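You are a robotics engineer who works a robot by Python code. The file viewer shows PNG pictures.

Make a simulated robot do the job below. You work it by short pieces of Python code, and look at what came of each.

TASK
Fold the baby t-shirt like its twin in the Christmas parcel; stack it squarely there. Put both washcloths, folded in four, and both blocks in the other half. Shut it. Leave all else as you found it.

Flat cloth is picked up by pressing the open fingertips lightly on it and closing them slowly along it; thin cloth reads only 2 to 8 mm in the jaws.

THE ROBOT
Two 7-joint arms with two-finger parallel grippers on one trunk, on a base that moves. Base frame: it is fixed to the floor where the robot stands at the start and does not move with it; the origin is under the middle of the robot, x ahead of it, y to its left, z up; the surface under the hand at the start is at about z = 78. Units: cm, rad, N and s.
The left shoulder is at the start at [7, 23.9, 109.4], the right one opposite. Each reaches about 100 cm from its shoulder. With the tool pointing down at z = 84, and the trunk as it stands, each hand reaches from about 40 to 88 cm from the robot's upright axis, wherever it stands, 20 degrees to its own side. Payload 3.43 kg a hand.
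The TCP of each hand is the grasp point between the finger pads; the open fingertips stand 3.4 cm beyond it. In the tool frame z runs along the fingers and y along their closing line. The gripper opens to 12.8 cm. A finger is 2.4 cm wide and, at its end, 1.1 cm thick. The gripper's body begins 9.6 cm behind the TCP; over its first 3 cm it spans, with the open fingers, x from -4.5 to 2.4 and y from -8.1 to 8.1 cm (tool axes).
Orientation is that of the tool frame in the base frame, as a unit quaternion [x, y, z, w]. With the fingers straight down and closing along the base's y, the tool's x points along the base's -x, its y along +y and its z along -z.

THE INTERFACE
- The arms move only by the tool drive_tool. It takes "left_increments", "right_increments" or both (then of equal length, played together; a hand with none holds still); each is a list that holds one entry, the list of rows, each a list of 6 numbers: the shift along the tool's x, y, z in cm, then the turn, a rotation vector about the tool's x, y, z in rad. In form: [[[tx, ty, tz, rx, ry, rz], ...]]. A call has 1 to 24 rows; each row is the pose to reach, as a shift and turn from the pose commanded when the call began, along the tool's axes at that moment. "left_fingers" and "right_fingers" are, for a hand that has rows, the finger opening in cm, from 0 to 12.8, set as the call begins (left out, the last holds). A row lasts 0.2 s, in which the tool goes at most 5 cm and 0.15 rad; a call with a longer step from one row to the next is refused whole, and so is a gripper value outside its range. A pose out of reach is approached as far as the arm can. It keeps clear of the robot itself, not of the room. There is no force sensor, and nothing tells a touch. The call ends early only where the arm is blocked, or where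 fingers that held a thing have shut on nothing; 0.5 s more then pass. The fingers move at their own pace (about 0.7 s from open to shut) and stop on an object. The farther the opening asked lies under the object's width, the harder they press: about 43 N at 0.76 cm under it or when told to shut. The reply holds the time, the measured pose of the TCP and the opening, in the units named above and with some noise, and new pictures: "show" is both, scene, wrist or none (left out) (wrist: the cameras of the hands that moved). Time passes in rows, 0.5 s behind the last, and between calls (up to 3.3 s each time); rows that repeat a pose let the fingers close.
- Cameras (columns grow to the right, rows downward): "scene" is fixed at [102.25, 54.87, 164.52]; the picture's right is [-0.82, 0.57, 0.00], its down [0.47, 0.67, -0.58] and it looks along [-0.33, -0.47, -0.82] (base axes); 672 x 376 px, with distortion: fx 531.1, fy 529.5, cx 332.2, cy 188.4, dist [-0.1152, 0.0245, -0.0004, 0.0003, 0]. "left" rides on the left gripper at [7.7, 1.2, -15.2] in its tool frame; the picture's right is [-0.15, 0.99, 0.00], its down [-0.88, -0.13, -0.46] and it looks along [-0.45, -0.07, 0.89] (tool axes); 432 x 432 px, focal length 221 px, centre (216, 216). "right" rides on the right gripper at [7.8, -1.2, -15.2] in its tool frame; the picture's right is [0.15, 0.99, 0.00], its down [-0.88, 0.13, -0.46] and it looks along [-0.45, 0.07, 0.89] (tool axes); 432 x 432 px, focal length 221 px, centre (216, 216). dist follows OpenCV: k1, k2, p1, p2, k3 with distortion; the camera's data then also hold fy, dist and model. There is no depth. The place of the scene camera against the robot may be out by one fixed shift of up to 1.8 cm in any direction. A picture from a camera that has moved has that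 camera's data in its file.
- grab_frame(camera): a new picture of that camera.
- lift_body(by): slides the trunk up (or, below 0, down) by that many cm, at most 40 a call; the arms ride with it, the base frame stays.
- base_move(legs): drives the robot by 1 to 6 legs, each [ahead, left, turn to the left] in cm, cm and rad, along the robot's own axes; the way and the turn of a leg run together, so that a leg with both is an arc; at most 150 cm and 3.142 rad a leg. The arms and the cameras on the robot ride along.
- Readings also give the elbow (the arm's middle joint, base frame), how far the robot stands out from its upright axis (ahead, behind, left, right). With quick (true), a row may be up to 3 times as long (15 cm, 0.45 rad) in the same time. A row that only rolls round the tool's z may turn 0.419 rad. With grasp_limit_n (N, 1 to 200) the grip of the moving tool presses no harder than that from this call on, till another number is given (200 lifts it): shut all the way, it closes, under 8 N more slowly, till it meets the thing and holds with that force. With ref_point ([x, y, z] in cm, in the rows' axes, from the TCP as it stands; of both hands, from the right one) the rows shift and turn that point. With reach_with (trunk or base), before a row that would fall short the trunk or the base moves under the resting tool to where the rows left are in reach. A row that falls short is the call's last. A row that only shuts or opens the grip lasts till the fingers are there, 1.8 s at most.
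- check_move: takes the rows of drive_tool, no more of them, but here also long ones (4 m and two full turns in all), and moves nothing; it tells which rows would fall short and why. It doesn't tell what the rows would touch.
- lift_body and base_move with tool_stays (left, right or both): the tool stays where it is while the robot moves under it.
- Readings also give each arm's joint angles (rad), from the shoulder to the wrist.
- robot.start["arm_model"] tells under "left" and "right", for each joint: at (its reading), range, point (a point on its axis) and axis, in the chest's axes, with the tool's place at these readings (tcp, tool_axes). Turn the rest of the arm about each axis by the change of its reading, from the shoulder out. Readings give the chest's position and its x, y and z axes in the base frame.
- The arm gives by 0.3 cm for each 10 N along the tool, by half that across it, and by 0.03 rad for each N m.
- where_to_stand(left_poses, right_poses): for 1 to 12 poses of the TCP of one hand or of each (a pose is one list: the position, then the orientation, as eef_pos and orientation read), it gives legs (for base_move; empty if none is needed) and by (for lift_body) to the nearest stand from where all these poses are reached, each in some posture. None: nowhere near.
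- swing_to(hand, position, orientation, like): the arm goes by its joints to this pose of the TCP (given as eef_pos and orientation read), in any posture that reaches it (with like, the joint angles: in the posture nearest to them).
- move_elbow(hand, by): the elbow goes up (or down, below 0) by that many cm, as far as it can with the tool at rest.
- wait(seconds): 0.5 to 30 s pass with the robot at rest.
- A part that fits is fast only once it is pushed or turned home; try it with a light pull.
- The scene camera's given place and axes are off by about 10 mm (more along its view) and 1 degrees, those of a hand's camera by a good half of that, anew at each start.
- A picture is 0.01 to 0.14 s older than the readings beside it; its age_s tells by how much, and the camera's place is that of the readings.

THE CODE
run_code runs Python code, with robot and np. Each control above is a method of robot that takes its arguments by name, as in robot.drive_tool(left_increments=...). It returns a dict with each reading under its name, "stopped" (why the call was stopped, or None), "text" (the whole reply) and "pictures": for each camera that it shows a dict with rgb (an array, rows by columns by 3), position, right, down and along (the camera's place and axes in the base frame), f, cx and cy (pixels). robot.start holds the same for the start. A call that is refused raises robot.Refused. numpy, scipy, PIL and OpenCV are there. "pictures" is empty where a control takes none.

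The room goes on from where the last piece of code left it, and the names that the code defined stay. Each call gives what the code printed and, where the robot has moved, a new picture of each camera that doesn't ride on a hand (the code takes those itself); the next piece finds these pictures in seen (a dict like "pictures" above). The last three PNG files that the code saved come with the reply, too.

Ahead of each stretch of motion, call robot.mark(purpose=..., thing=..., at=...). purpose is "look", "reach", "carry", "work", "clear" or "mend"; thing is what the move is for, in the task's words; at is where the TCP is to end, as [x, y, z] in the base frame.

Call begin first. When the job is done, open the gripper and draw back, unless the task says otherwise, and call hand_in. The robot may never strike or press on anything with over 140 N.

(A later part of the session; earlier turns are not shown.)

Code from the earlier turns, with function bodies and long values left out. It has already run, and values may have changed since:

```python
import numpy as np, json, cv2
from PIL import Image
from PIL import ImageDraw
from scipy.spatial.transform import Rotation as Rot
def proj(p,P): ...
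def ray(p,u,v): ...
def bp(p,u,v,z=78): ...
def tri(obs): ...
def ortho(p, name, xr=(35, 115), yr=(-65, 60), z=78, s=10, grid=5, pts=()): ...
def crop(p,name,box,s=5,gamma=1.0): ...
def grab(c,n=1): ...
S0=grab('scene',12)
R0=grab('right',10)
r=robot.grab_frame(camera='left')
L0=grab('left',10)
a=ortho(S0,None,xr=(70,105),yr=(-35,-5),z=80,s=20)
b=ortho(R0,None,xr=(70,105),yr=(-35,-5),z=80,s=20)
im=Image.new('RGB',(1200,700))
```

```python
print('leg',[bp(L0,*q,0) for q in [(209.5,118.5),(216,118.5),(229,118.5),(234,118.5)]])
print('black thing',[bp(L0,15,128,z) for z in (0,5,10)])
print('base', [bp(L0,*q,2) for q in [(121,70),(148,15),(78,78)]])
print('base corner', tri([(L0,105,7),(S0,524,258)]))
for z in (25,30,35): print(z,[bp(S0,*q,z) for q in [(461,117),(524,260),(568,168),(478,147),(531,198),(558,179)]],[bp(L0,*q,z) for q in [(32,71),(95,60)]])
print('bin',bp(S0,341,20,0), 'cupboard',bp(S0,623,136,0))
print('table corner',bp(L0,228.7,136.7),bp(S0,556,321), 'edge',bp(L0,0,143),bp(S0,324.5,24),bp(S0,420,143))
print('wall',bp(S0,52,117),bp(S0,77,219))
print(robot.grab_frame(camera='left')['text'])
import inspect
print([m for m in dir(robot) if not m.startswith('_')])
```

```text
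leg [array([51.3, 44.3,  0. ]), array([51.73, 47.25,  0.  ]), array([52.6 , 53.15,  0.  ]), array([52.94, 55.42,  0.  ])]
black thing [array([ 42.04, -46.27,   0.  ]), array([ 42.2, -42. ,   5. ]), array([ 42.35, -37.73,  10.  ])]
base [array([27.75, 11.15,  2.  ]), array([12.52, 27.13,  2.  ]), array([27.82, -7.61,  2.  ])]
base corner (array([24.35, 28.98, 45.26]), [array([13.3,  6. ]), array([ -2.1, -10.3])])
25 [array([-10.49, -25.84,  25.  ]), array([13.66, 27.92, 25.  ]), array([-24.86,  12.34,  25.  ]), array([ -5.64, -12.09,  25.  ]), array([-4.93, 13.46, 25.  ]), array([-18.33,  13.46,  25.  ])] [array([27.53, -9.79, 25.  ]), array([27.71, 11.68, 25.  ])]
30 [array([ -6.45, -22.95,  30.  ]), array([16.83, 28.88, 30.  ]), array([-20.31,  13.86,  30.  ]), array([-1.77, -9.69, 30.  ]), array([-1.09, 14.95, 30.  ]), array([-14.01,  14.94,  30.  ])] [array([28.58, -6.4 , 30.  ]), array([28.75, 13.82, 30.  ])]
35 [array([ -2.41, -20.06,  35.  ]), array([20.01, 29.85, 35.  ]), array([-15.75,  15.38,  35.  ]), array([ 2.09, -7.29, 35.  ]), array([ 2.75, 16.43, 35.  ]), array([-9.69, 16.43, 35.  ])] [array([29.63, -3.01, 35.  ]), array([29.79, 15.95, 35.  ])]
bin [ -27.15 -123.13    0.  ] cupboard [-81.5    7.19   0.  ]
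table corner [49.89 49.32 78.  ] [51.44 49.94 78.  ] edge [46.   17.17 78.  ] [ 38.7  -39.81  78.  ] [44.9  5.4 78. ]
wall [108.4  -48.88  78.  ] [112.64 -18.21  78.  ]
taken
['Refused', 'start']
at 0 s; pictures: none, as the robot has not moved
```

```python
from scipy.optimize import least_squares
TH=np.radians(-7.0)
Rt=Rot.from_euler('z',TH).as_matrix()
def W(u,v,z): return Rt@np.array([u,v,z],float)
def T(P): return np.asarray(P,float)@Rt
R_down=np.diag([-1.,1,-1])
def ori(yaw=0,tilt_axis=None,tilt=0):
    # yaw (deg) about vertical in the table frame; then tilt (deg) about a table-frame axis
    R=Rot.from_euler('z',np.radians(yaw)).as_matrix()@R_down
    if tilt_axis is not None:
        a=np.array(tilt_axis,float);a/=np.linalg.norm(a)
        R=Rot.from_rotvec(a*np.radians(tilt)).as_matrix()@R
    return Rt@R
AM=robot.start['arm_model']
def fk(h,q):
    m=AM[h]; R=np.eye(3);t=np.zeros(3); pts=[]
    for i in range(7):
        a=np.array(m['axis'][i]);a/=np.linalg.norm(a);p=np.array(m['point'][i])
        pts.append(R@p+t)
        Ri=Rot.from_rotvec(a*(q[i]-m['at'][i])).as_matrix()
        t=t+R@(p-Ri@p);R=R@Ri
    return R@np.array(m['tcp'])+t, R@np.array(m['tool_axes']).T, pts
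def ik(h,P,R,q0,chest,head):
    Rc=Rot.from_euler('z',head).as_matrix()
    Pc=Rc.T@(P-chest);Rr=Rc.T@R
    rg=np.array(AM[h]['range'])
    def f(q):
        p,r,_=fk(h,q)
        return np.r_[p-Pc,30*Rot.from_matrix(r@Rr.T).as_rotvec(),0.05*(q-q0)]
    s=least_squares(f,np.clip(q0,rg[:,0]+.021,rg[:,1]-.021),bounds=(rg[:,0]+.02,rg[:,1]-.02))
    return s.x,np.linalg.norm(s.fun[:6])
for n,P in [('hemN',[68.7,8.4,78]),('hemF',[95.4,5.2,78]),('pitN',bp(S0,389,291.5)),('pitF',bp(S0,246,360.5)),('cuffN low',bp(S0,402,274.5)),('cuffN tip',bp(S0,446.5,297.5)),('shoulderN',bp(S0,414.5,353)),('cuffF low',bp(S0,222,360.5)),
   ('neckN',bp(R0,430,250)),('neckF',bp(R0,402,281)),('boxFL',[75.5,-8,87]),('boxBL',[101.3,-11.8,87]),('boxFR',[69.8,-53.5,87]),('boxBR',[95.1,-57.6,87]),('A',bp(S0,464,279,82)),('B',bp(S0,392.5,230.5,82))]:
    print(n,T(P))
ch=W(19,24,109.3)
for h,yaws,pts in [('left',[0,-45,-90,-135],[(61,40),(75,40),(88,40),(101,40)]),('right',[0,45,90,135,-45,-90],[(68,19),(80,19),(93,19),(80,-8),(95,-8)])]:
    for yaw in yaws:
        q=np.array(AM[h]['at'])
        for y in np.linspace(0,yaw,4): q,e=ik(h,W(*pts[0],90),ori(y),q,ch,TH)
        for u,v in pts:
            q,e=ik(h,W(u,v,81.4),ori(yaw),q,ch,TH); print(h,yaw,u,v,q,round(e,2))
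```

```text
hemN [67.16 16.71 78.  ]
hemF [94.06 16.79 78.  ]
pitN [67.68 37.08 78.  ]
pitF [94.88 36.76 78.  ]
cuffN low [63.88 35.33 78.  ]
cuffN tip [59.34 42.88 78.  ]
shoulderN [69.71 48.62 78.  ]
cuffF low [98.42 34.95 78.  ]
neckN [75.61 52.4  78.  ]
neckF [84.77 52.2  78.  ]
boxFL [75.91  1.26 87.  ]
boxBL [101.98   0.63  87.  ]
boxFR [ 75.8  -44.59  87.  ]
boxBR [101.41 -45.58  87.  ]
A [56.36 42.59 82.  ]
B [62.14 28.49 82.  ]
left 0 61 40 [ 1.6   0.72 -1.76  2.35  1.47 -1.44  1.64] 0.0
left 0 75 40 [ 1.59  0.64 -1.73  1.9   1.54 -1.43  1.26] 0.0
left 0 88 40 [ 1.57  0.48 -1.7   1.4   1.6  -1.44  0.92] 0.0
left 0 101 40 [ 1.53  0.1  -1.66  0.46  1.64 -1.49  0.36] 0.0
left -45 61 40 [ 1.57  0.72 -1.72  2.35  1.47 -1.46  0.85] 0.0
left -45 75 40 [ 1.57  0.64 -1.7   1.9   1.53 -1.45  0.48] 0.0
left -45 88 40 [ 1.55  0.48 -1.67  1.4   1.58 -1.46  0.13] 0.0
left -45 101 40 [ 1.52  0.1  -1.64  0.46  1.62 -1.5  -0.42] 0.0
left -90 61 40 [ 1.54  0.72 -1.69  2.35  1.46 -1.48  0.06] 0.0
left -90 75 40 [ 1.55  0.64 -1.67  1.9   1.52 -1.47 -0.31] 0.0
left -90 88 40 [ 1.54  0.48 -1.65  1.4   1.56 -1.48 -0.65] 0.0
left -90 101 40 [ 1.52  0.1  -1.62  0.46  1.6  -1.5  -1.21] 0.0
left -135 61 40 [ 1.52  0.72 -1.66  2.35  1.46 -1.51 -0.73] 0.0
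left -135 75 40 [ 1.53  0.65 -1.64  1.9   1.51 -1.49 -1.1 ] 0.0
left -135 88 40 [ 1.53  0.48 -1.62  1.4   1.55 -1.49 -1.44] 0.0
left -135 101 40 [ 1.51  0.1  -1.6   0.46  1.58 -1.51 -1.99] 0.0
right 0 68 19 [ 1.59  0.41 -1.72  2.02 -1.62  1.44 -1.53] 0.0
right 0 80 19 [ 1.58  0.35 -1.7   1.62 -1.57  1.44 -1.88] 0.0
right 0 93 19 [ 1.55  0.16 -1.68  1.01 -1.53  1.47 -2.3 ] 0.0
right 0 80 -8 [ 1.58  0.87 -1.7   1.72 -1.58  1.45 -2.29] 0.0
right 0 95 -8 [ 1.55  0.56 -1.67  1.02 -1.53  1.47 -2.68] 0.0
right 45 68 19 [ 1.56  0.42 -1.69  2.02 -1.63  1.46 -2.32] 0.0
right 45 80 19 [ 1.56  0.35 -1.67  1.62 -1.59  1.47 -2.66] 0.0
right 45 93 19 [ 1.55  0.2  -1.67  1.11 -1.57  1.46 -2.98] 1.65
right 45 80 -8 [ 1.69  0.86 -1.86  1.78 -1.57  1.36 -2.98] 1.78
right 45 95 -8 [ 1.72  0.63 -1.98  1.42 -1.57  1.23 -2.98] 8.19
right 90 68 19 [ 1.82  0.34 -2.01  2.08 -1.57  1.17 -2.98] 2.0
right 90 80 19 [ 1.98  0.2  -2.3   1.89 -1.57  0.86 -2.98] 7.88
right 90 93 19 [ 2.02  0.05 -2.55  1.67 -1.59  0.57 -2.98] 13.71
right 90 80 -8 [ 2.07  0.63 -2.55  2.12 -1.93  0.86 -2.98] 12.83
right 90 95 -8 [ 1.98  0.52 -2.55  1.79 -2.    0.71 -2.98] 18.12
right 135 68 19 [ 2.23 -0.05 -2.55  2.3  -2.06  0.49 -2.98] 8.93
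right 135 80 19 [ 2.13  0.04 -2.55  2.12 -2.17  0.54 -2.98] 14.83
right 135 93 19 [ 2.    0.13 -2.55  1.86 -2.34  0.47 -2.98] 20.5
right 135 80 -8 [ 2.01  0.48 -2.55  2.34 -2.36  1.   -2.98] 23.69
right 135 95 -8 [ 1.78  0.63 -2.55  1.46 -2.84 -0.07 -2.98] 26.09
right -45 68 19 [ 1.62  0.41 -1.76  2.02 -1.6   1.4  -0.74] 0.0
right -45 80 19 [ 1.6   0.35 -1.74  1.62 -1.55  1.42 -1.09] 0.0
right -45 93 19 [ 1.56  0.16 -1.71  1.01 -1.5   1.45 -1.51] 0.0
right -45 80 -8 [ 1.6   0.87 -1.74  1.72 -1.57  1.43 -1.51] 0.0
right -45 95 -8 [ 1.56  0.56 -1.7   1.02 -1.51  1.46 -1.89] 0.0
right -90 68 19 [ 1.65  0.4  -1.8   2.02 -1.59  1.36  0.04] 0.0
right -90 80 19 [ 1.62  0.34 -1.77  1.62 -1.53  1.39 -0.31] 0.0
right -90 93 19 [ 1.58  0.16 -1.74  1.01 -1.47  1.44 -0.73] 0.0
right -90 80 -8 [ 1.63  0.87 -1.78  1.72 -1.56  1.4  -0.72] 0.0
right -90 95 -8 [ 1.58  0.56 -1.73  1.02 -1.48  1.44 -1.11] 0.0
at 0 s; pictures: none, as the robot has not moved
```

```python
from scipy.spatial.transform import Slerp
from scipy.interpolate import PchipInterpolator
cmd={};last={}
def meas(r,h): return np.array(r[h+'_eef_pos'],float),Rot.from_quat(r[h+'_orientation']).as_matrix()
def sync(r,hs=('left','right')):
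    for h in hs: cmd[h]=meas(r,h)
sync(robot.start); last['r']=robot.start
def rows_of(h,poses):
    P0,R0_=cmd[h]
    return [[float(x) for x in np.r_[R0_.T@(P-P0),Rot.from_matrix(R0_.T@R).as_rotvec()]] for P,R in poses]
def rep(r,hs=('left','right')):
    for h in hs:
        P,R=meas(r,h)
        print(h,'T',T(P),'err',T(P-cmd[h][0]),'rot',np.round(T(Rot.from_matrix(R@cmd[h][1].T).as_rotvec()),3).tolist(),'grip',r[h+'_grip_width'],'q',np.array(r[h+'_joint angles']))
    print('t',r['time_s'],'stopped',r['stopped'],'chest z',r['chest position'][2])
def play(left=None,right=None,lf=None,rf=None,quiet=False,**kw):
    a=dict(kw)
    for h,ps,f in (('left',left,lf),('right',right,rf)):
        if ps is not None:
            a[h+'_increments']=[rows_of(h,ps)]
            if f is not None: a[h+'_fingers']=f
    r=robot.drive_tool(**a); last['r']=r
    for h,ps in (('left',left),('right',right)):
        if ps is not None: cmd[h]=ps[-1]
    if not quiet or r['stopped']: rep(r,[h for h,ps in (('left',left),('right',right)) if ps is not None])
    if r['stopped']: print(r['text'])
    return r
def ease(n,k=0.25):
    t=np.arange(1,n+1)/n
    vm=1/(1-k)
    return np.where(t<k,vm*t*t/(2*k),np.where(t>1-k,1-vm*(1-t)**2/(2*k),vm*(t-k/2)))
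def path(h,wps,n=None,vmax=3.5,wmax=0.13,start=None,k=0.25):
    wps=[start or cmd[h]]+list(wps)
    Ps=np.array([w[0] for w in wps]);Rs=Rot.from_matrix(np.array([w[1] for w in wps]))
    d=[max(np.linalg.norm(Ps[i+1]-Ps[i])/vmax,(Rs[i+1]*Rs[i].inv()).magnitude()/wmax,1e-3) for i in range(len(wps)-1)]
    s=np.r_[0,np.cumsum(d)]
    if n is None: n=max(2,int(np.ceil(s[-1]/(1-k))))
    ss=np.clip(ease(n,k)*s[-1],0,s[-1])
    Pi=PchipInterpolator(s,Ps)(ss); Ri=Slerp(s,Rs)(ss).as_matrix()
    return list(zip(Pi,Ri))
def both(lw,rw,**kw):
    n=kw.pop('n',None) or max(len(path('left',lw,**kw)),len(path('right',rw,**kw)))
    return path('left',lw,n=n,**kw),path('right',rw,n=n,**kw)
def steps(h,ps):
    ps=[cmd[h]]+list(ps)
    return len(ps)-1,max(np.linalg.norm(a[0]-b[0]) for a,b in zip(ps,ps[1:])),max(Rot.from_matrix(a[1]@b[1].T).magnitude() for a,b in zip(ps,ps[1:]))
def chk(left=None,right=None):
    a={}
    for h,ps in (('left',left),('right',right)):
        if ps is not None: a[h+'_increments']=[rows_of(h,ps)]; print(h,steps(h,ps))
    print(robot.check_move(**a)['text'])
def simq(h,ps,r=None):
    r=r or last['r']; q=np.array(r[h+'_joint angles']); out=[]
    for P,R in ps:
        q,e=ik(h,P,R,q,np.array(r['chest position']),r['robot x, y, heading'][2]); out.append(np.r_[q,e])
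    return np.array(out)
Rm90=Rot.from_euler('z',-np.pi/2).as_matrix()@R_down
lp,rp=both([(np.array([44.,20,99]),Rm90)],[(np.array([48.,-4,97]),Rm90)],wmax=0.145)
chk(lp,rp)
print(simq('left',lp)[-1],simq('right',rp)[-1])
```

```text
left (15, np.float64(2.557000403153746), 0.13962634015954647)
right (15, np.float64(1.8493749361124685), 0.13962651793696884)
every row is in reach
[ 1.86  0.82 -1.51  2.26  1.9  -1.65 -0.11  0.  ] [ 1.96  0.39 -1.73  2.02 -1.24  1.42 -0.    0.  ]
at 0 s; pictures: scene
```

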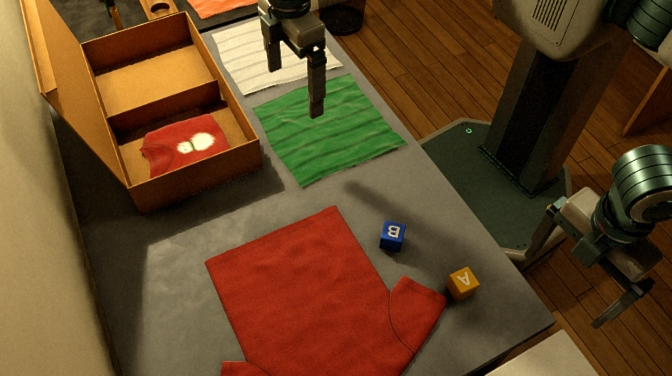

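```python
robot.mark(purpose='reach',thing='baby t-shirt',at=[float(x) for x in W(65,42,99)])
r=play(lp,rp,lf=3.6,rf=3.6,show='both'); PA=r['pictures']
r=robot.base_move(legs=[[22.5,20.8,float(TH)]]); last['r']=r
print(r['text']); sync(r); rep(r)
print(T([*r['robot x, y, heading'][:2],0]))
S1=grab('scene',6);L1=grab('left',6);R1=grab('right',6)
def orthoT(p,name,ur=(40,112),vr=(-10,62),z=78,s=12,grid=5,pts=()):
    q=dict(p)
    for k in ('position','right','down','along'): q[k]=T(p[k])
    return ortho(q,name,xr=ur,yr=vr,z=z,s=s,grid=grid,pts=pts)
def big(p,name,s=2,gamma=1.0): crop(p,name,(0,0,p['rgb'].shape[1],p['rgb'].shape[0]),s=s,gamma=gamma)
big(L1,'a.png'); orthoT(L1,'b.png'); orthoT(R1,'c.png',vr=(-45,35))
```

```text
left T [41.15 25.14 99.13] err [-0.08 -0.07  0.13] rot [0.004, 0.002, 0.003] grip 3.63 q [ 1.87  0.81 -1.5   2.27  1.92 -1.66 -0.09]
right T [48.01  1.75 97.02] err [-0.12 -0.13  0.02] rot [-0.002, 0.001, -0.003] grip 3.58 q [ 1.97  0.4  -1.71  2.03 -1.24  1.43  0.01]
t 4.5 stopped None chest z 109.22
time_s: 7.0
left_eef_pos: [69.28, 34.06, 99.05]
left_orientation: [0.748, 0.663, 0.0, -0.001]
left_grip_width: 3.63
left_joint angles: [1.871, 0.812, -1.499, 2.267, 1.915, -1.66, -0.089]
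left_elbow: [66.8, 67.4, 118.9]
right_eef_pos: [70.26, 9.75, 97.04]
right_orientation: [0.75, 0.661, -0.002, -0.001]
right_grip_width: 3.58
right_joint angles: [1.967, 0.4, -1.712, 2.03, -1.236, 1.429, 0.01]
right_elbow: [62.8, -23.2, 124.5]
trunk travel left (down, up): [-57.3, 36.7]
robot x, y, heading: [23.4, 19.51, -0.118]
stands out: [55.0, 30.0, 60.0, 44.0]
chest position: [23.64, 19.81, 109.22]
chest axes: [[0.9922, -0.1243, -0.0044], [0.1243, 0.9922, -0.0011], [0.0045, 0.0006, 1.0]]
left T [64.61 42.25 99.05] err [0. 0. 0.] rot [0.0, 0.0, 0.0] grip 3.63 q [ 1.87  0.81 -1.5   2.27  1.92 -1.66 -0.09]
right T [68.55 18.24 97.04] err [0. 0. 0.] rot [0.0, 0.0, 0.0] grip 3.58 q [ 1.97  0.4  -1.71  2.03 -1.24  1.43  0.01]
t 7.0 stopped None chest z 109.22
[20.85 22.22  0.  ]
at 7 s; pictures: scene, a.png, b.png, c.png
```

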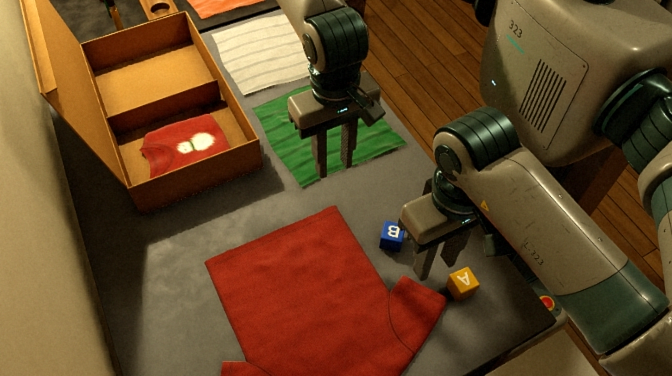

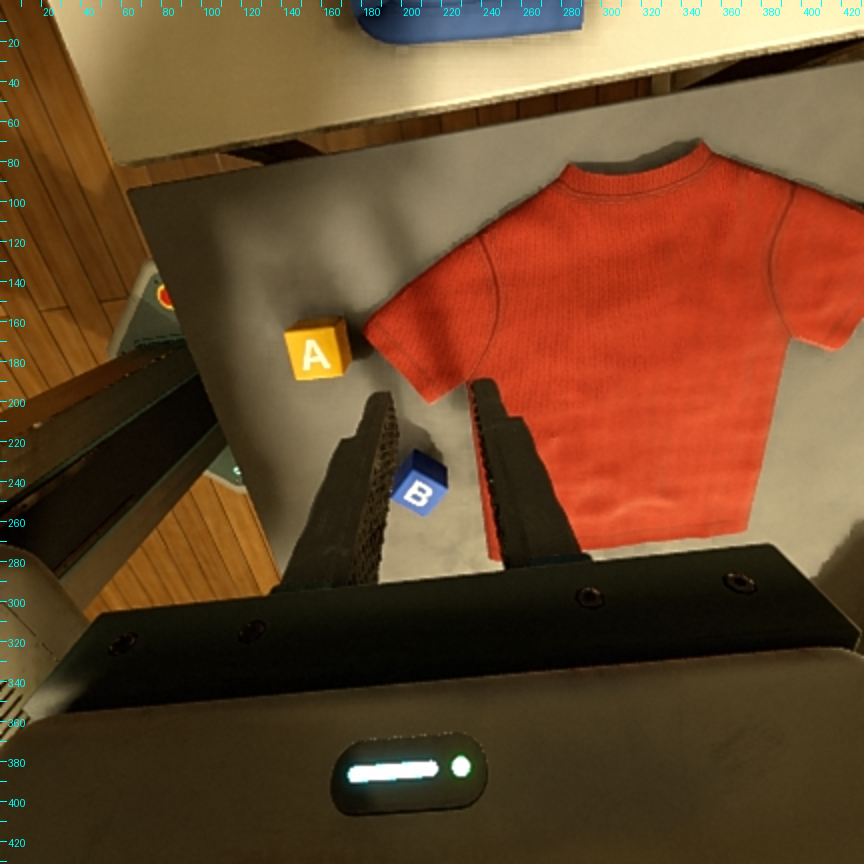

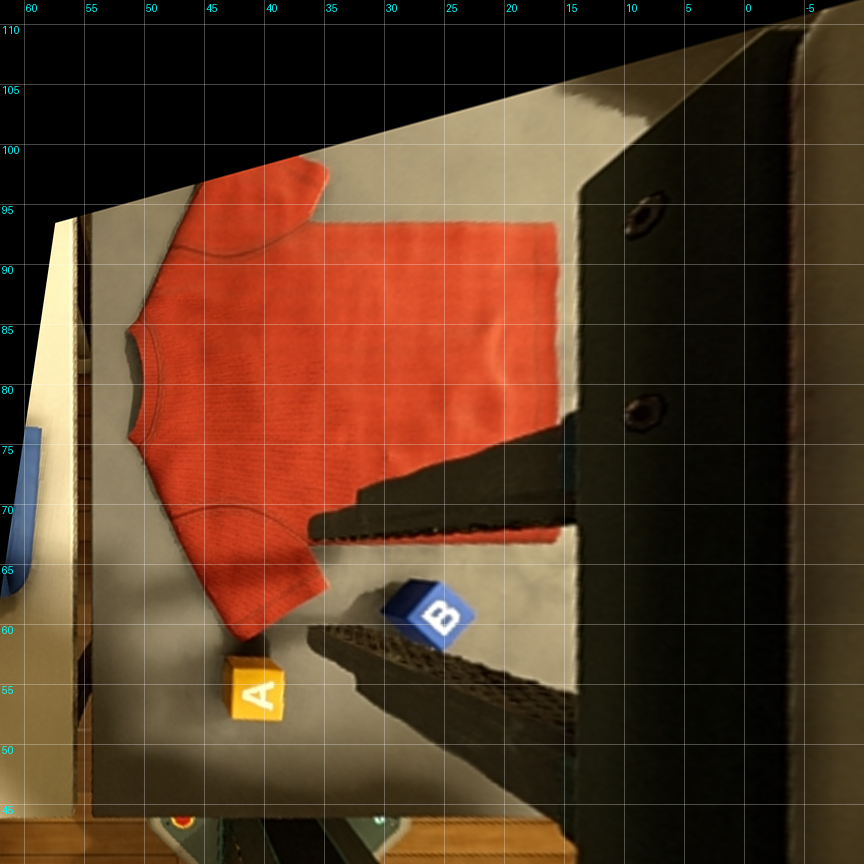

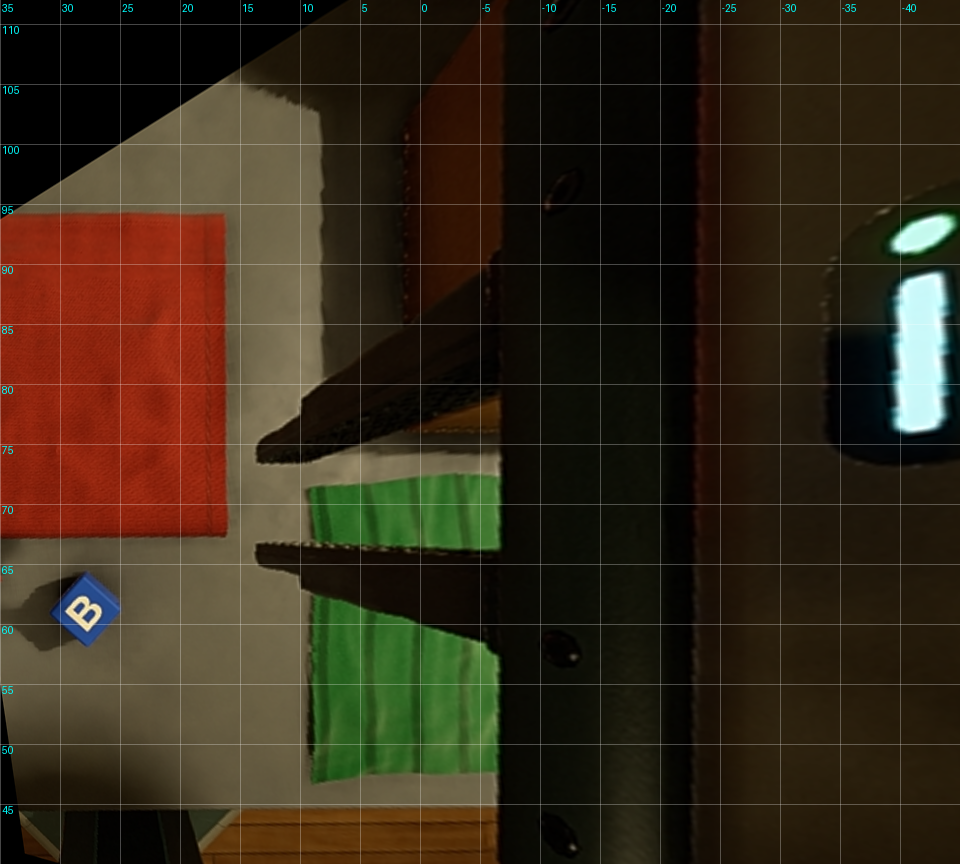

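```python
def patches(items,name,half=12,s=10,cols=5,gamma=0.7):
    n=len(items);sz=2*half*s
    im=Image.new('RGB',(cols*sz,((n-1)//cols+1)*sz))
    for i,(p,u,v,lab) in enumerate(items):
        a=(255*(p['rgb']/255.)**gamma).astype(np.uint8)
        M=np.array([[1/s,0,u-(sz/2-.5)/s],[0,1/s,v-(sz/2-.5)/s]])
        t=Image.fromarray(cv2.warpAffine(a,M,(sz,sz),flags=cv2.INTER_CUBIC|cv2.WARP_INVERSE_MAP))
        d=ImageDraw.Draw(t);c=sz/2
        for a0,a1 in [((c-14,c),(c-4,c)),((c+4,c),(c+14,c)),((c,c-14),(c,c-4)),((c,c+4),(c,c+14))]: d.line([a0,a1],fill=(0,255,255))
        d.text((3,3),f'{lab} {u:.1f},{v:.1f}',fill=(255,255,0)); d.rectangle([0,0,sz-1,sz-1],outline=(0,0,0))
        im.paste(t,((i%cols)*sz,(i//cols)*sz))
    im.save(name)
def toolproj(p,pose,X): return proj(p,pose[0]+pose[1]@np.array(X))
items=[]
for p,pose,w,nm in [(L0,meas(robot.start,'left'),12.8,'L0'),(L1,cmd['left'],3.63,'L1'),(R0,meas(robot.start,'right'),12.8,'R0'),(R1,cmd['right'],3.58,'R1')]:
    for sy in (-1,1):
        items.append((p,*toolproj(p,pose,[1.2,sy*w/2,3.4]),nm))
patches(items,'a.png',half=25,s=6,cols=4)
LA,RA=PA['left'],PA['right']
feat={'hemN':W(67,16,78.2),'hemF':W(93.8,16,78.2),'cuffNl':W(63.3,35,78.3),'pitN':W(67.1,36.6,78.3),'tabFL':W(44,54.6,78),'gFL':W(71.2,9.6,78.2),'gNL':W(46.6,9.3,78.2),'gFR':W(71.7,-14.8,78.2)}
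views={'S':S0,'L0':L0,'LA':LA,'L1':L1,'R0':R0,'RA':RA,'R1':R1}
items=[]
for fn,X in feat.items():
    for vn,p in views.items():
        u,v=proj(p,X)
        H,Wd=p['rgb'].shape[:2]
        if 2<u<Wd-2 and 0<v<(H if vn=='S' else 300): items.append((p,u,v,fn+' '+vn))
print(len(items))
patches(items[:20],'b.png');patches(items[20:],'c.png')
```

```text
40
at 7 s; pictures: a.png, b.png, c.png
```

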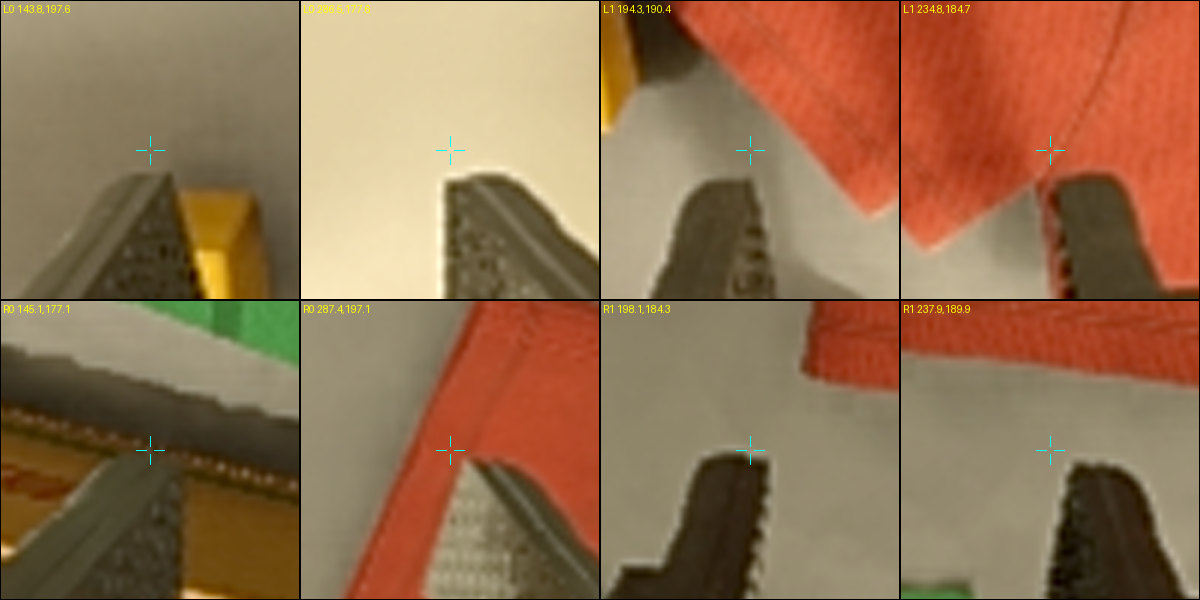

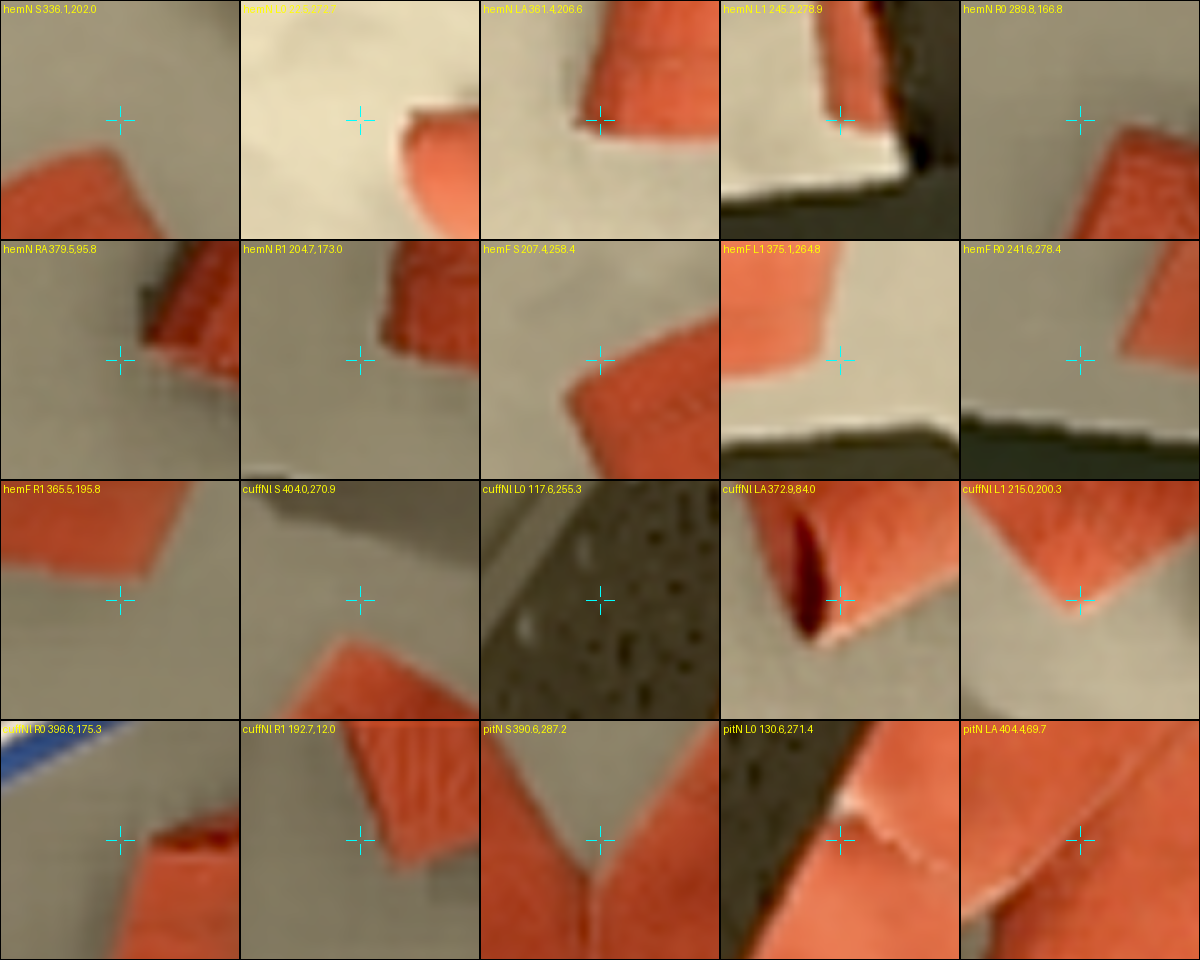

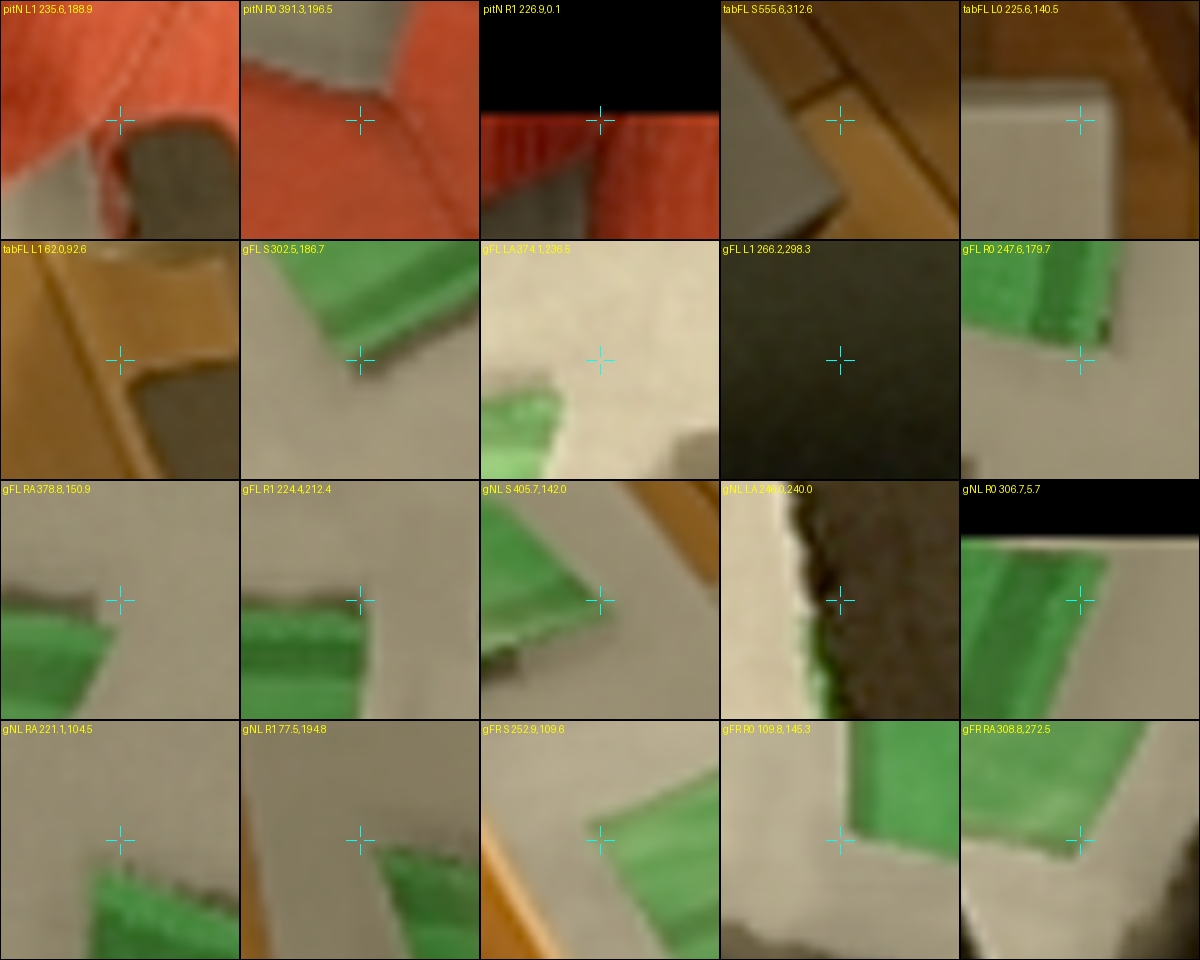

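```python
OBS={'hemN':{'S':(335.3,204.7),'L0':(27.4,271.9),'LA':(358.6,207.4),'L1':(243.9,279.1),'R0':(294.0,167.4),'RA':(381.7,94.6),'R1':(206.7,171.7)},
'hemF':{'S':(203.7,262.1),'L1':(372.9,265.0),'R0':(245.4,277.9),'R1':(368.3,193.8)},
'cuffNl':{'S':(402.5,274.4),'LA':(370.1,88.5),'L1':(214.5,201.8),'R0':(399.6,175.5),'R1':(196.7,15.5)},
'tabFL':{'S':(556.4,320.3),'L0':(229.1,138.5),'L1':(62.8,94.4)},
'gFL':{'S':(301.5,186.9),'LA':(370.6,239.7),'R0':(249.6,178.5),'RA':(378.3,153.7),'R1':(225.3,213.9)},
'gNL':{'S':(406.9,143.2),'R0':(309.7,1.2),'RA':(218.6,107.0),'R1':(79.0,195.4)},
'gFR':{'S':(251.6,108.1),'R0':(110.6,144.6),'RA':(308.3,274.5)},
'boxT':{'S':(258.1,138.1),'R0':(194.5,210.9)},'boxB':{'S':(263.1,166.9),'R0':(198.8,189.9)},'scarf':{'S':(191.6,144.5),'R0':(135.2,232.4)}}
FING=[('L0',meas(robot.start,'left'),12.8,-1,(147.1,201.4)),('L0',meas(robot.start,'left'),12.8,1,(285.7,182.8)),('L1',cmd['left'],3.63,-1,(194.3,195.2)),('L1',cmd['left'],3.63,1,(235.6,189.2)),
('R0',meas(robot.start,'right'),12.8,-1,(150.9,177.9)),('R0',meas(robot.start,'right'),12.8,1,(289.9,198.4)),('R1',cmd['right'],3.58,-1,(201.3,185.5)),('R1',cmd['right'],3.58,1,(241.6,192.1))]
def corr(p,x):
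    B=np.array([p['right'],p['down'],p['along']]).T
    q=dict(p); q['position']=np.array(p['position'])+B@x[:3]
    B2=B@Rot.from_rotvec(x[3:6]).as_matrix()
    q['right'],q['down'],q['along']=B2.T
    return q
names=list(OBS)
X0=np.array([tri([(views[k],*uv) for k,uv in OBS[n].items()])[0] for n in names])
ci={'S':0,'L':1,'R':2}
def res(x):
    c=x[:18].reshape(3,6);fx,fy=x[18:20];X=x[20:].reshape(-1,3);out=[]
    V={k:corr(p,c[ci[k[0]]]) for k,p in views.items()}
    for n,Xi in zip(names,X):
        for k,uv in OBS[n].items(): out+=list((proj(V[k],Xi)-uv)/0.7)
    for k,pose,w,sy,uv in FING: out+=list((toolproj(V[k],pose,[fx,sy*(w/2+fy),3.4])-uv)/1.0)
    out+=list(c[0]/[1,1,1.5,.012,.012,.012])+list(c[1]/[.35,.35,.5,.007,.007,.007])+list(c[2]/[.35,.35,.5,.007,.007,.007])+[(fx-1.1)/.2,fy/.1]
    return np.array(out)
s=least_squares(res,np.r_[np.zeros(18),1.2,0,X0.ravel()],loss='soft_l1')
CAL=dict(zip(['scene','left','right'],s.x[:18].reshape(3,6)))
print({k:np.round(v,3).tolist() for k,v in CAL.items()},s.x[18:20],np.sqrt(np.mean(s.fun**2)))
for n,X in zip(names,s.x[20:].reshape(-1,3)): print(n,T(X))
def G(c,n=4): return corr(grab(c,n),CAL[c])
S0c=corr(S0,CAL['scene']);L1c=corr(L1,CAL['left']);R1c=corr(R1,CAL['right']);R0c=corr(R0,CAL['right']);LAc=corr(LA,CAL['left']);RAc=corr(RA,CAL['right'])
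orthoT(L1c,'a.png',ur=(50,105),vr=(10,58),z=78.4,s=18)
a=orthoT(S0c,None,ur=(72,106),vr=(-25,5),z=80,s=20); b=orthoT(R0c,None,ur=(72,106),vr=(-25,5),z=80,s=20)
im=Image.new('RGB',(1200,680)); im.paste(a,(0,0)); im.paste(b,(600,0)); im.save('b.png')
big(LA,'c.png')
```

```text
{'scene': [-0.025, -0.11, 0.629, 0.003, 0.004, -0.014], 'left': [-0.019, -0.252, -0.703, 0.001, -0.001, -0.004], 'right': [-0.151, -0.003, -0.591, -0.0, -0.01, -0.003]} [1.15 0.07] 0.4646793227179567
hemN [66.8  16.32 78.26]
hemF [93.89 16.4  78.03]
cuffNl [63.18 35.1  78.36]
tabFL [43.3  55.05 77.43]
gFL [70.89  9.36 78.34]
gNL [45.8   9.04 78.11]
gFR [ 71.53 -15.5   78.2 ]
boxT [75.69  1.01 86.98]
boxB [75.63  0.97 77.92]
scarf [86.96 -9.27 80.19]
at 7 s; pictures: a.png, b.png, c.png
```

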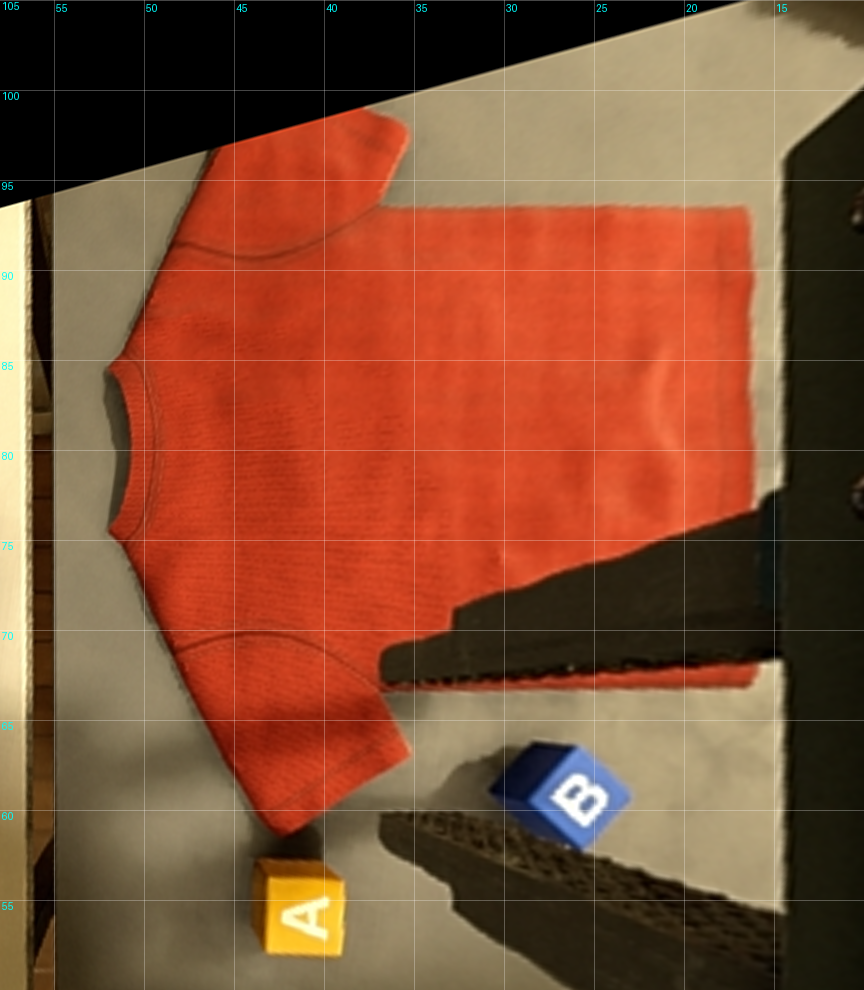

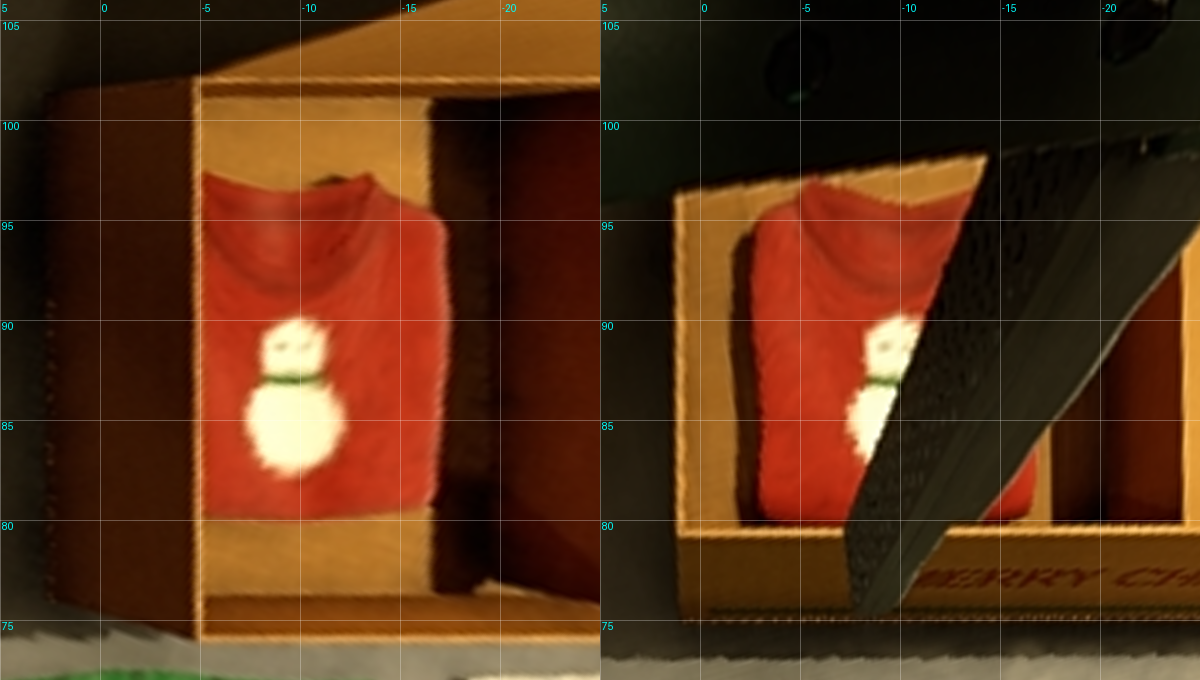

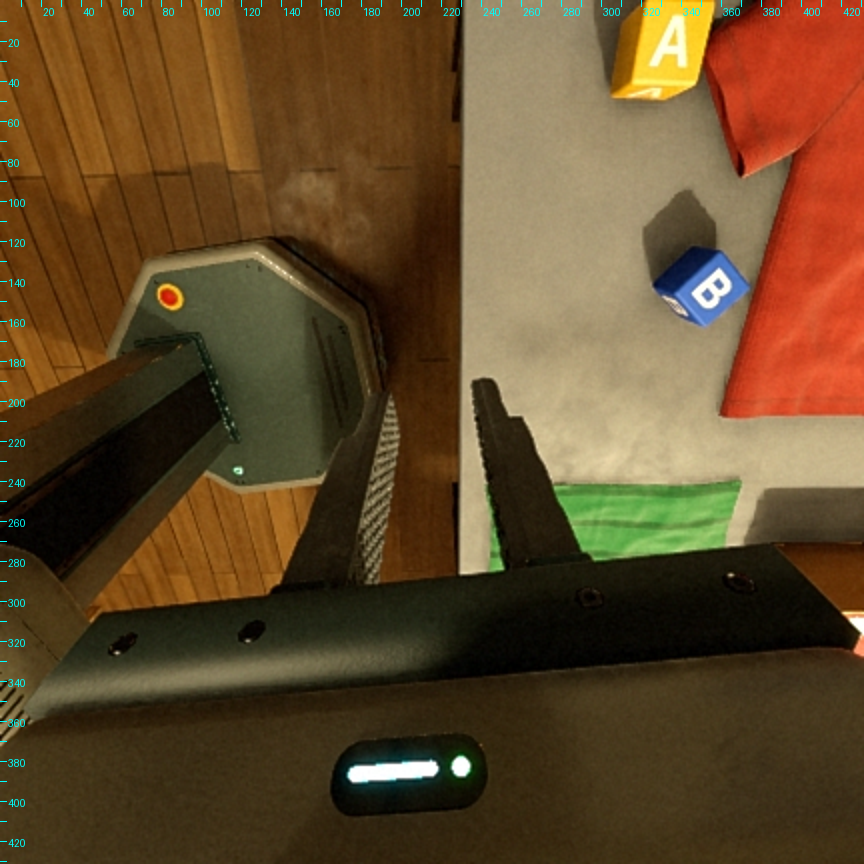

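```python
def tip(u,v,z,R):  # TCP pose that puts the middle of the fingertips at table-frame (u,v,z)
    return (W(u,v,z)-3.4*R[:,2],R)
def tipT(r,h):
    P,R=meas(r,h); return T(P+3.4*R[:,2])
Rp=ori(-90)
robot.mark(purpose='reach',thing='baby t-shirt',at=[float(x) for x in W(62,42,81.4)])
lp,rp=both([tip(62.3,42,85,Rp),tip(62.0,42,79.2,Rp)],[tip(69.15,17.9,85,Rp),tip(69.15,17.9,79.2,Rp)],vmax=3)
r=play(lp,rp,rf=3.2)
L2=G('left');R2=G('right')
def side(ims,name):
    w=sum(i.width for i in ims);h=max(i.height for i in ims);im=Image.new('RGB',(w,h));x=0
    for i in ims: im.paste(i,(x,0));x+=i.width
    im.save(name)
def zoom(p,box=(96,60,336,300),s=3,gamma=0.8):
    crop(p,'/tmp/z.png',box,s=s,gamma=gamma); return Image.open('/tmp/z.png').copy()
side([zoom(L2),zoom(R2)],'a.png')
```

```text
left T [61.97 41.96 82.61] err [-0.03 -0.04  0.01] rot [0.004, 0.002, 0.001] grip 3.63 q [ 1.58  0.82 -1.68  2.42  1.5  -1.5   0.03]
right T [69.1  17.84 82.64] err [-0.05 -0.06  0.04] rot [0.0, -0.006, -0.004] grip 3.18 q [ 1.76  0.38 -1.87  2.07 -1.54  1.29  0.09]
t 9.1 stopped None chest z 109.19
at 9 s; pictures: scene, z.png, a.png
```

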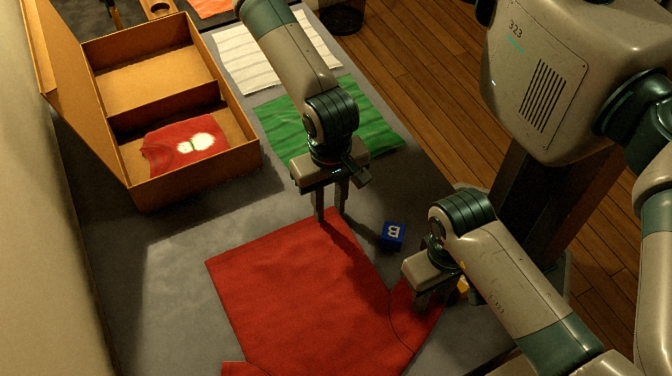

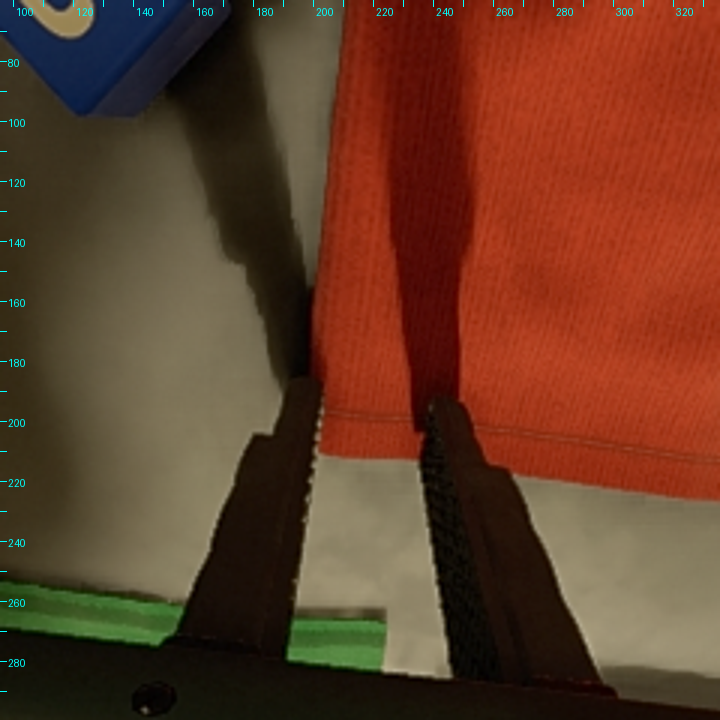

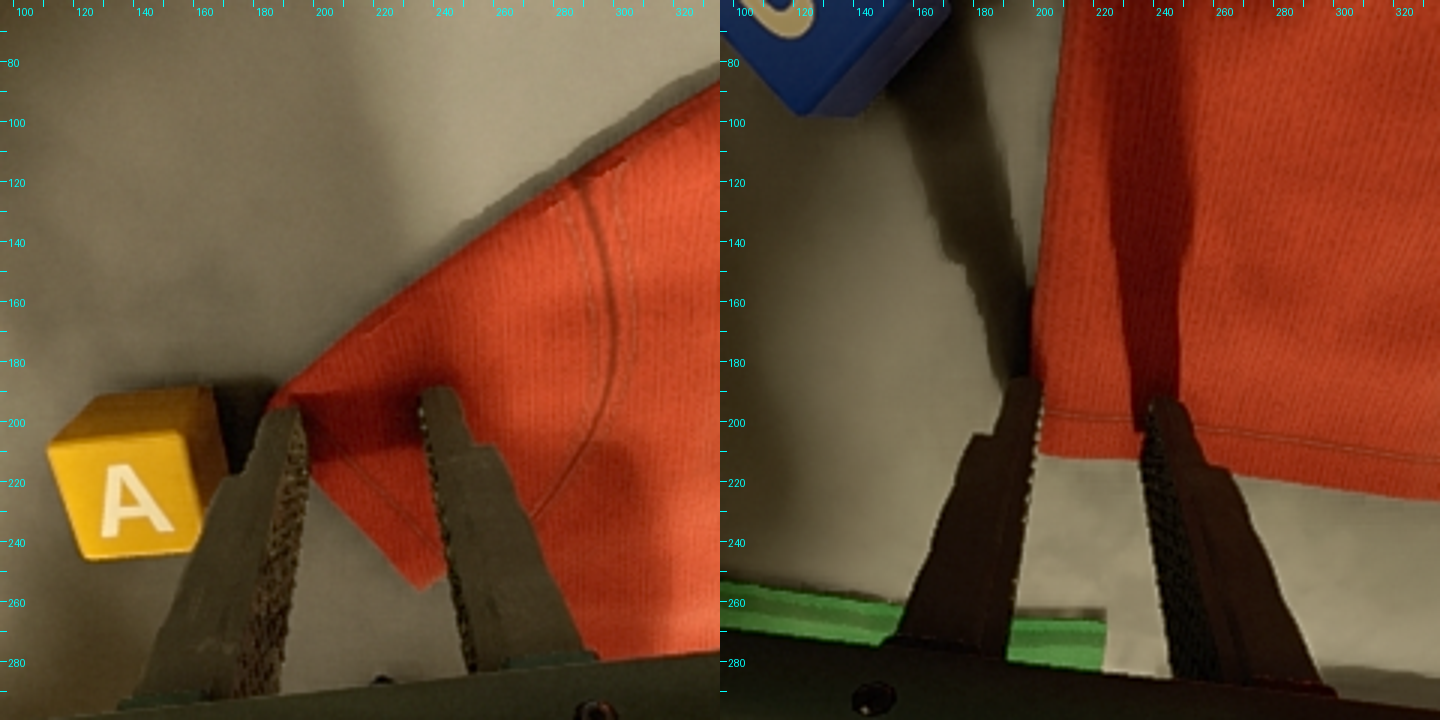

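```python
def zoom(p,box=(96,60,336,300),s=3,gamma=0.8):
    a=(255*(p['rgb']/255.)**gamma).astype(np.uint8)
    im=Image.fromarray(a).crop(box); im=im.resize((im.width*s,im.height*s),Image.BICUBIC); d=ImageDraw.Draw(im)
    for u in range((box[0]//20+1)*20,box[2],20):
        c=(u-box[0]+.5)*s; d.line([(c,0),(c,6)],fill=(0,255,255)); d.text((c+2,6),str(u),fill=(0,255,255))
    for v in range((box[1]//20+1)*20,box[3],20):
        c=(v-box[1]+.5)*s; d.line([(0,c),(6,c)],fill=(0,255,255)); d.text((8,c-4),str(v),fill=(0,255,255))
    return im
print(T(bp(R2,199,180,78.2)),T(bp(R2,209.5,62,78.2)),T(bp(R2,204,210.5,78.2)),T(bp(L2,235,255.5,78.3)),T(bp(L2,185,193,78.3)))
print(tri([(L2,235,255.5),(L1c,214.5,201.8),(LAc,370.1,88.5)]))
r=play(*both([tip(62.0,42,78.0,Rp)],[tip(69.3,17.9,78.0,Rp)],n=3))
L2=G('left');R2=G('right');side([zoom(L2),zoom(R2)],'a.png')
```

```text
[66.92 19.16 78.2 ] [66.72 28.49 78.2 ] [67.77 16.03 78.2 ] [63.02 35.03 78.3 ] [59.02 43.1  78.3 ]
(array([66.91, 27.2 , 78.46]), [array([ 0.7, -0.1]), array([-0.2,  0.2]), array([-0.2, -0.2])])
left T [61.91 41.96 81.65] err [-0.09 -0.04  0.25] rot [0.003, 0.0, 0.001] grip 3.63 q [ 1.56  0.82 -1.69  2.41  1.46 -1.49  0.03]
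right T [69.2  17.88 81.64] err [-0.1  -0.02  0.24] rot [0.002, -0.007, -0.004] grip 3.17 q [ 1.74  0.38 -1.88  2.06 -1.56  1.28  0.09]
t 10.0 stopped None chest z 109.22
at 10 s; pictures: scene, a.png
```

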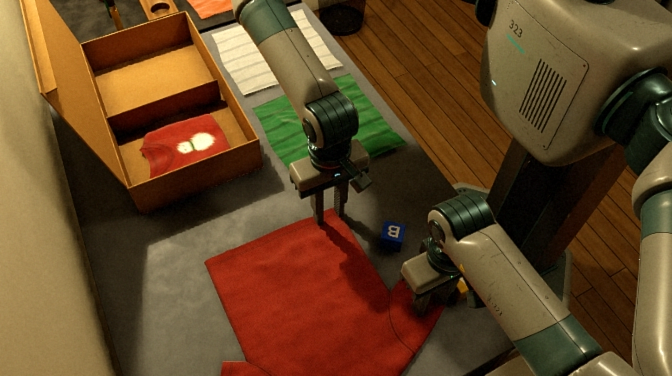

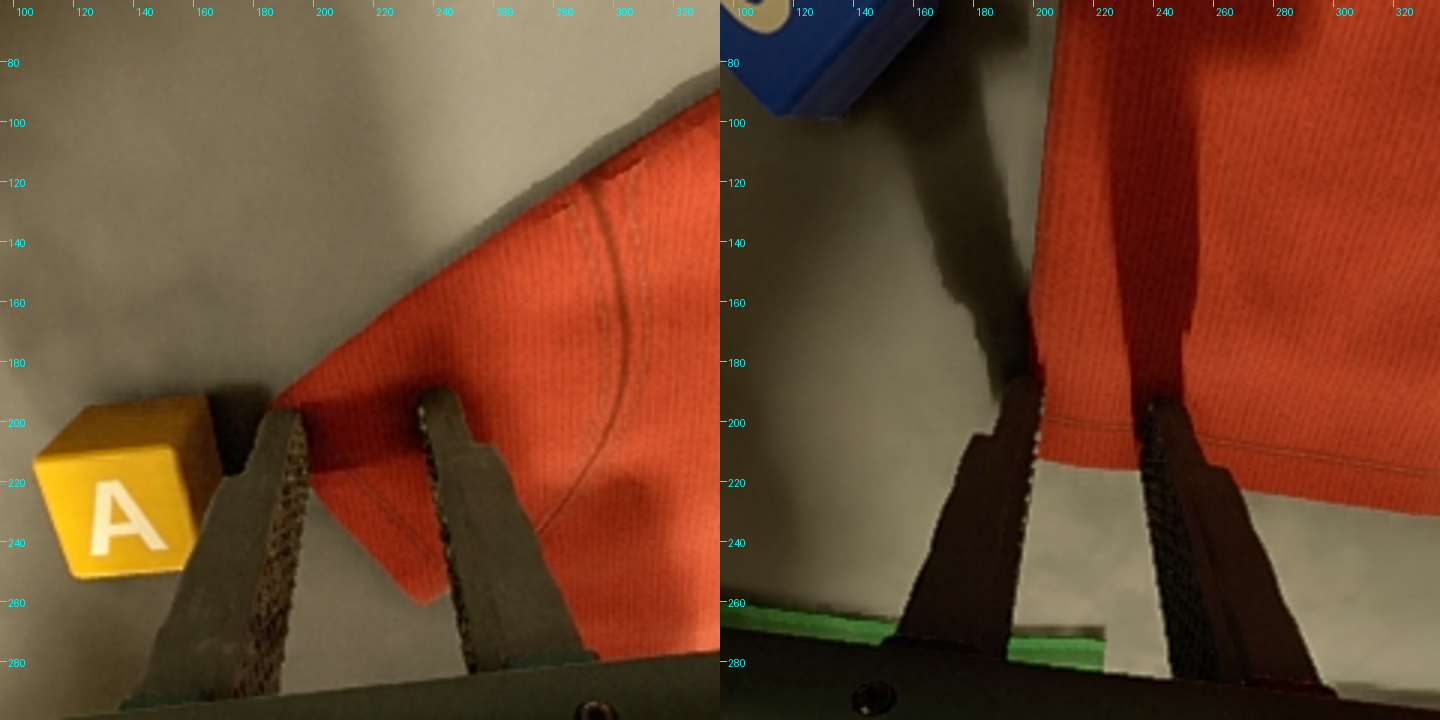

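```python
robot.mark(purpose='work',thing='baby t-shirt',at=[float(x) for x in W(63.5,42,81.4)])
lp,rp=both([tip(63.4,42,78.05,Rp)],[tip(70.5,17.9,78.05,Rp)],n=4,k=0.1)
r=play(lp+lp[-1:]*2,rp+rp[-1:]*2,lf=0,rf=0,grasp_limit_n=7)
L2=G('left');R2=G('right');side([zoom(L2),zoom(R2)],'a.png')
```

```text
left T [63.36 41.95 81.64] err [-0.04 -0.05  0.19] rot [0.001, 0.001, 0.002] grip 1.22 q [ 1.56  0.82 -1.69  2.37  1.48 -1.49 -0.01]
right T [70.51 17.89 81.67] err [ 0.01 -0.01  0.22] rot [0.0, -0.006, -0.002] grip 0.68 q [ 1.73  0.38 -1.88  2.02 -1.55  1.28  0.04]
t 11.7 stopped None chest z 109.19
at 12 s; pictures: scene, a.png
```

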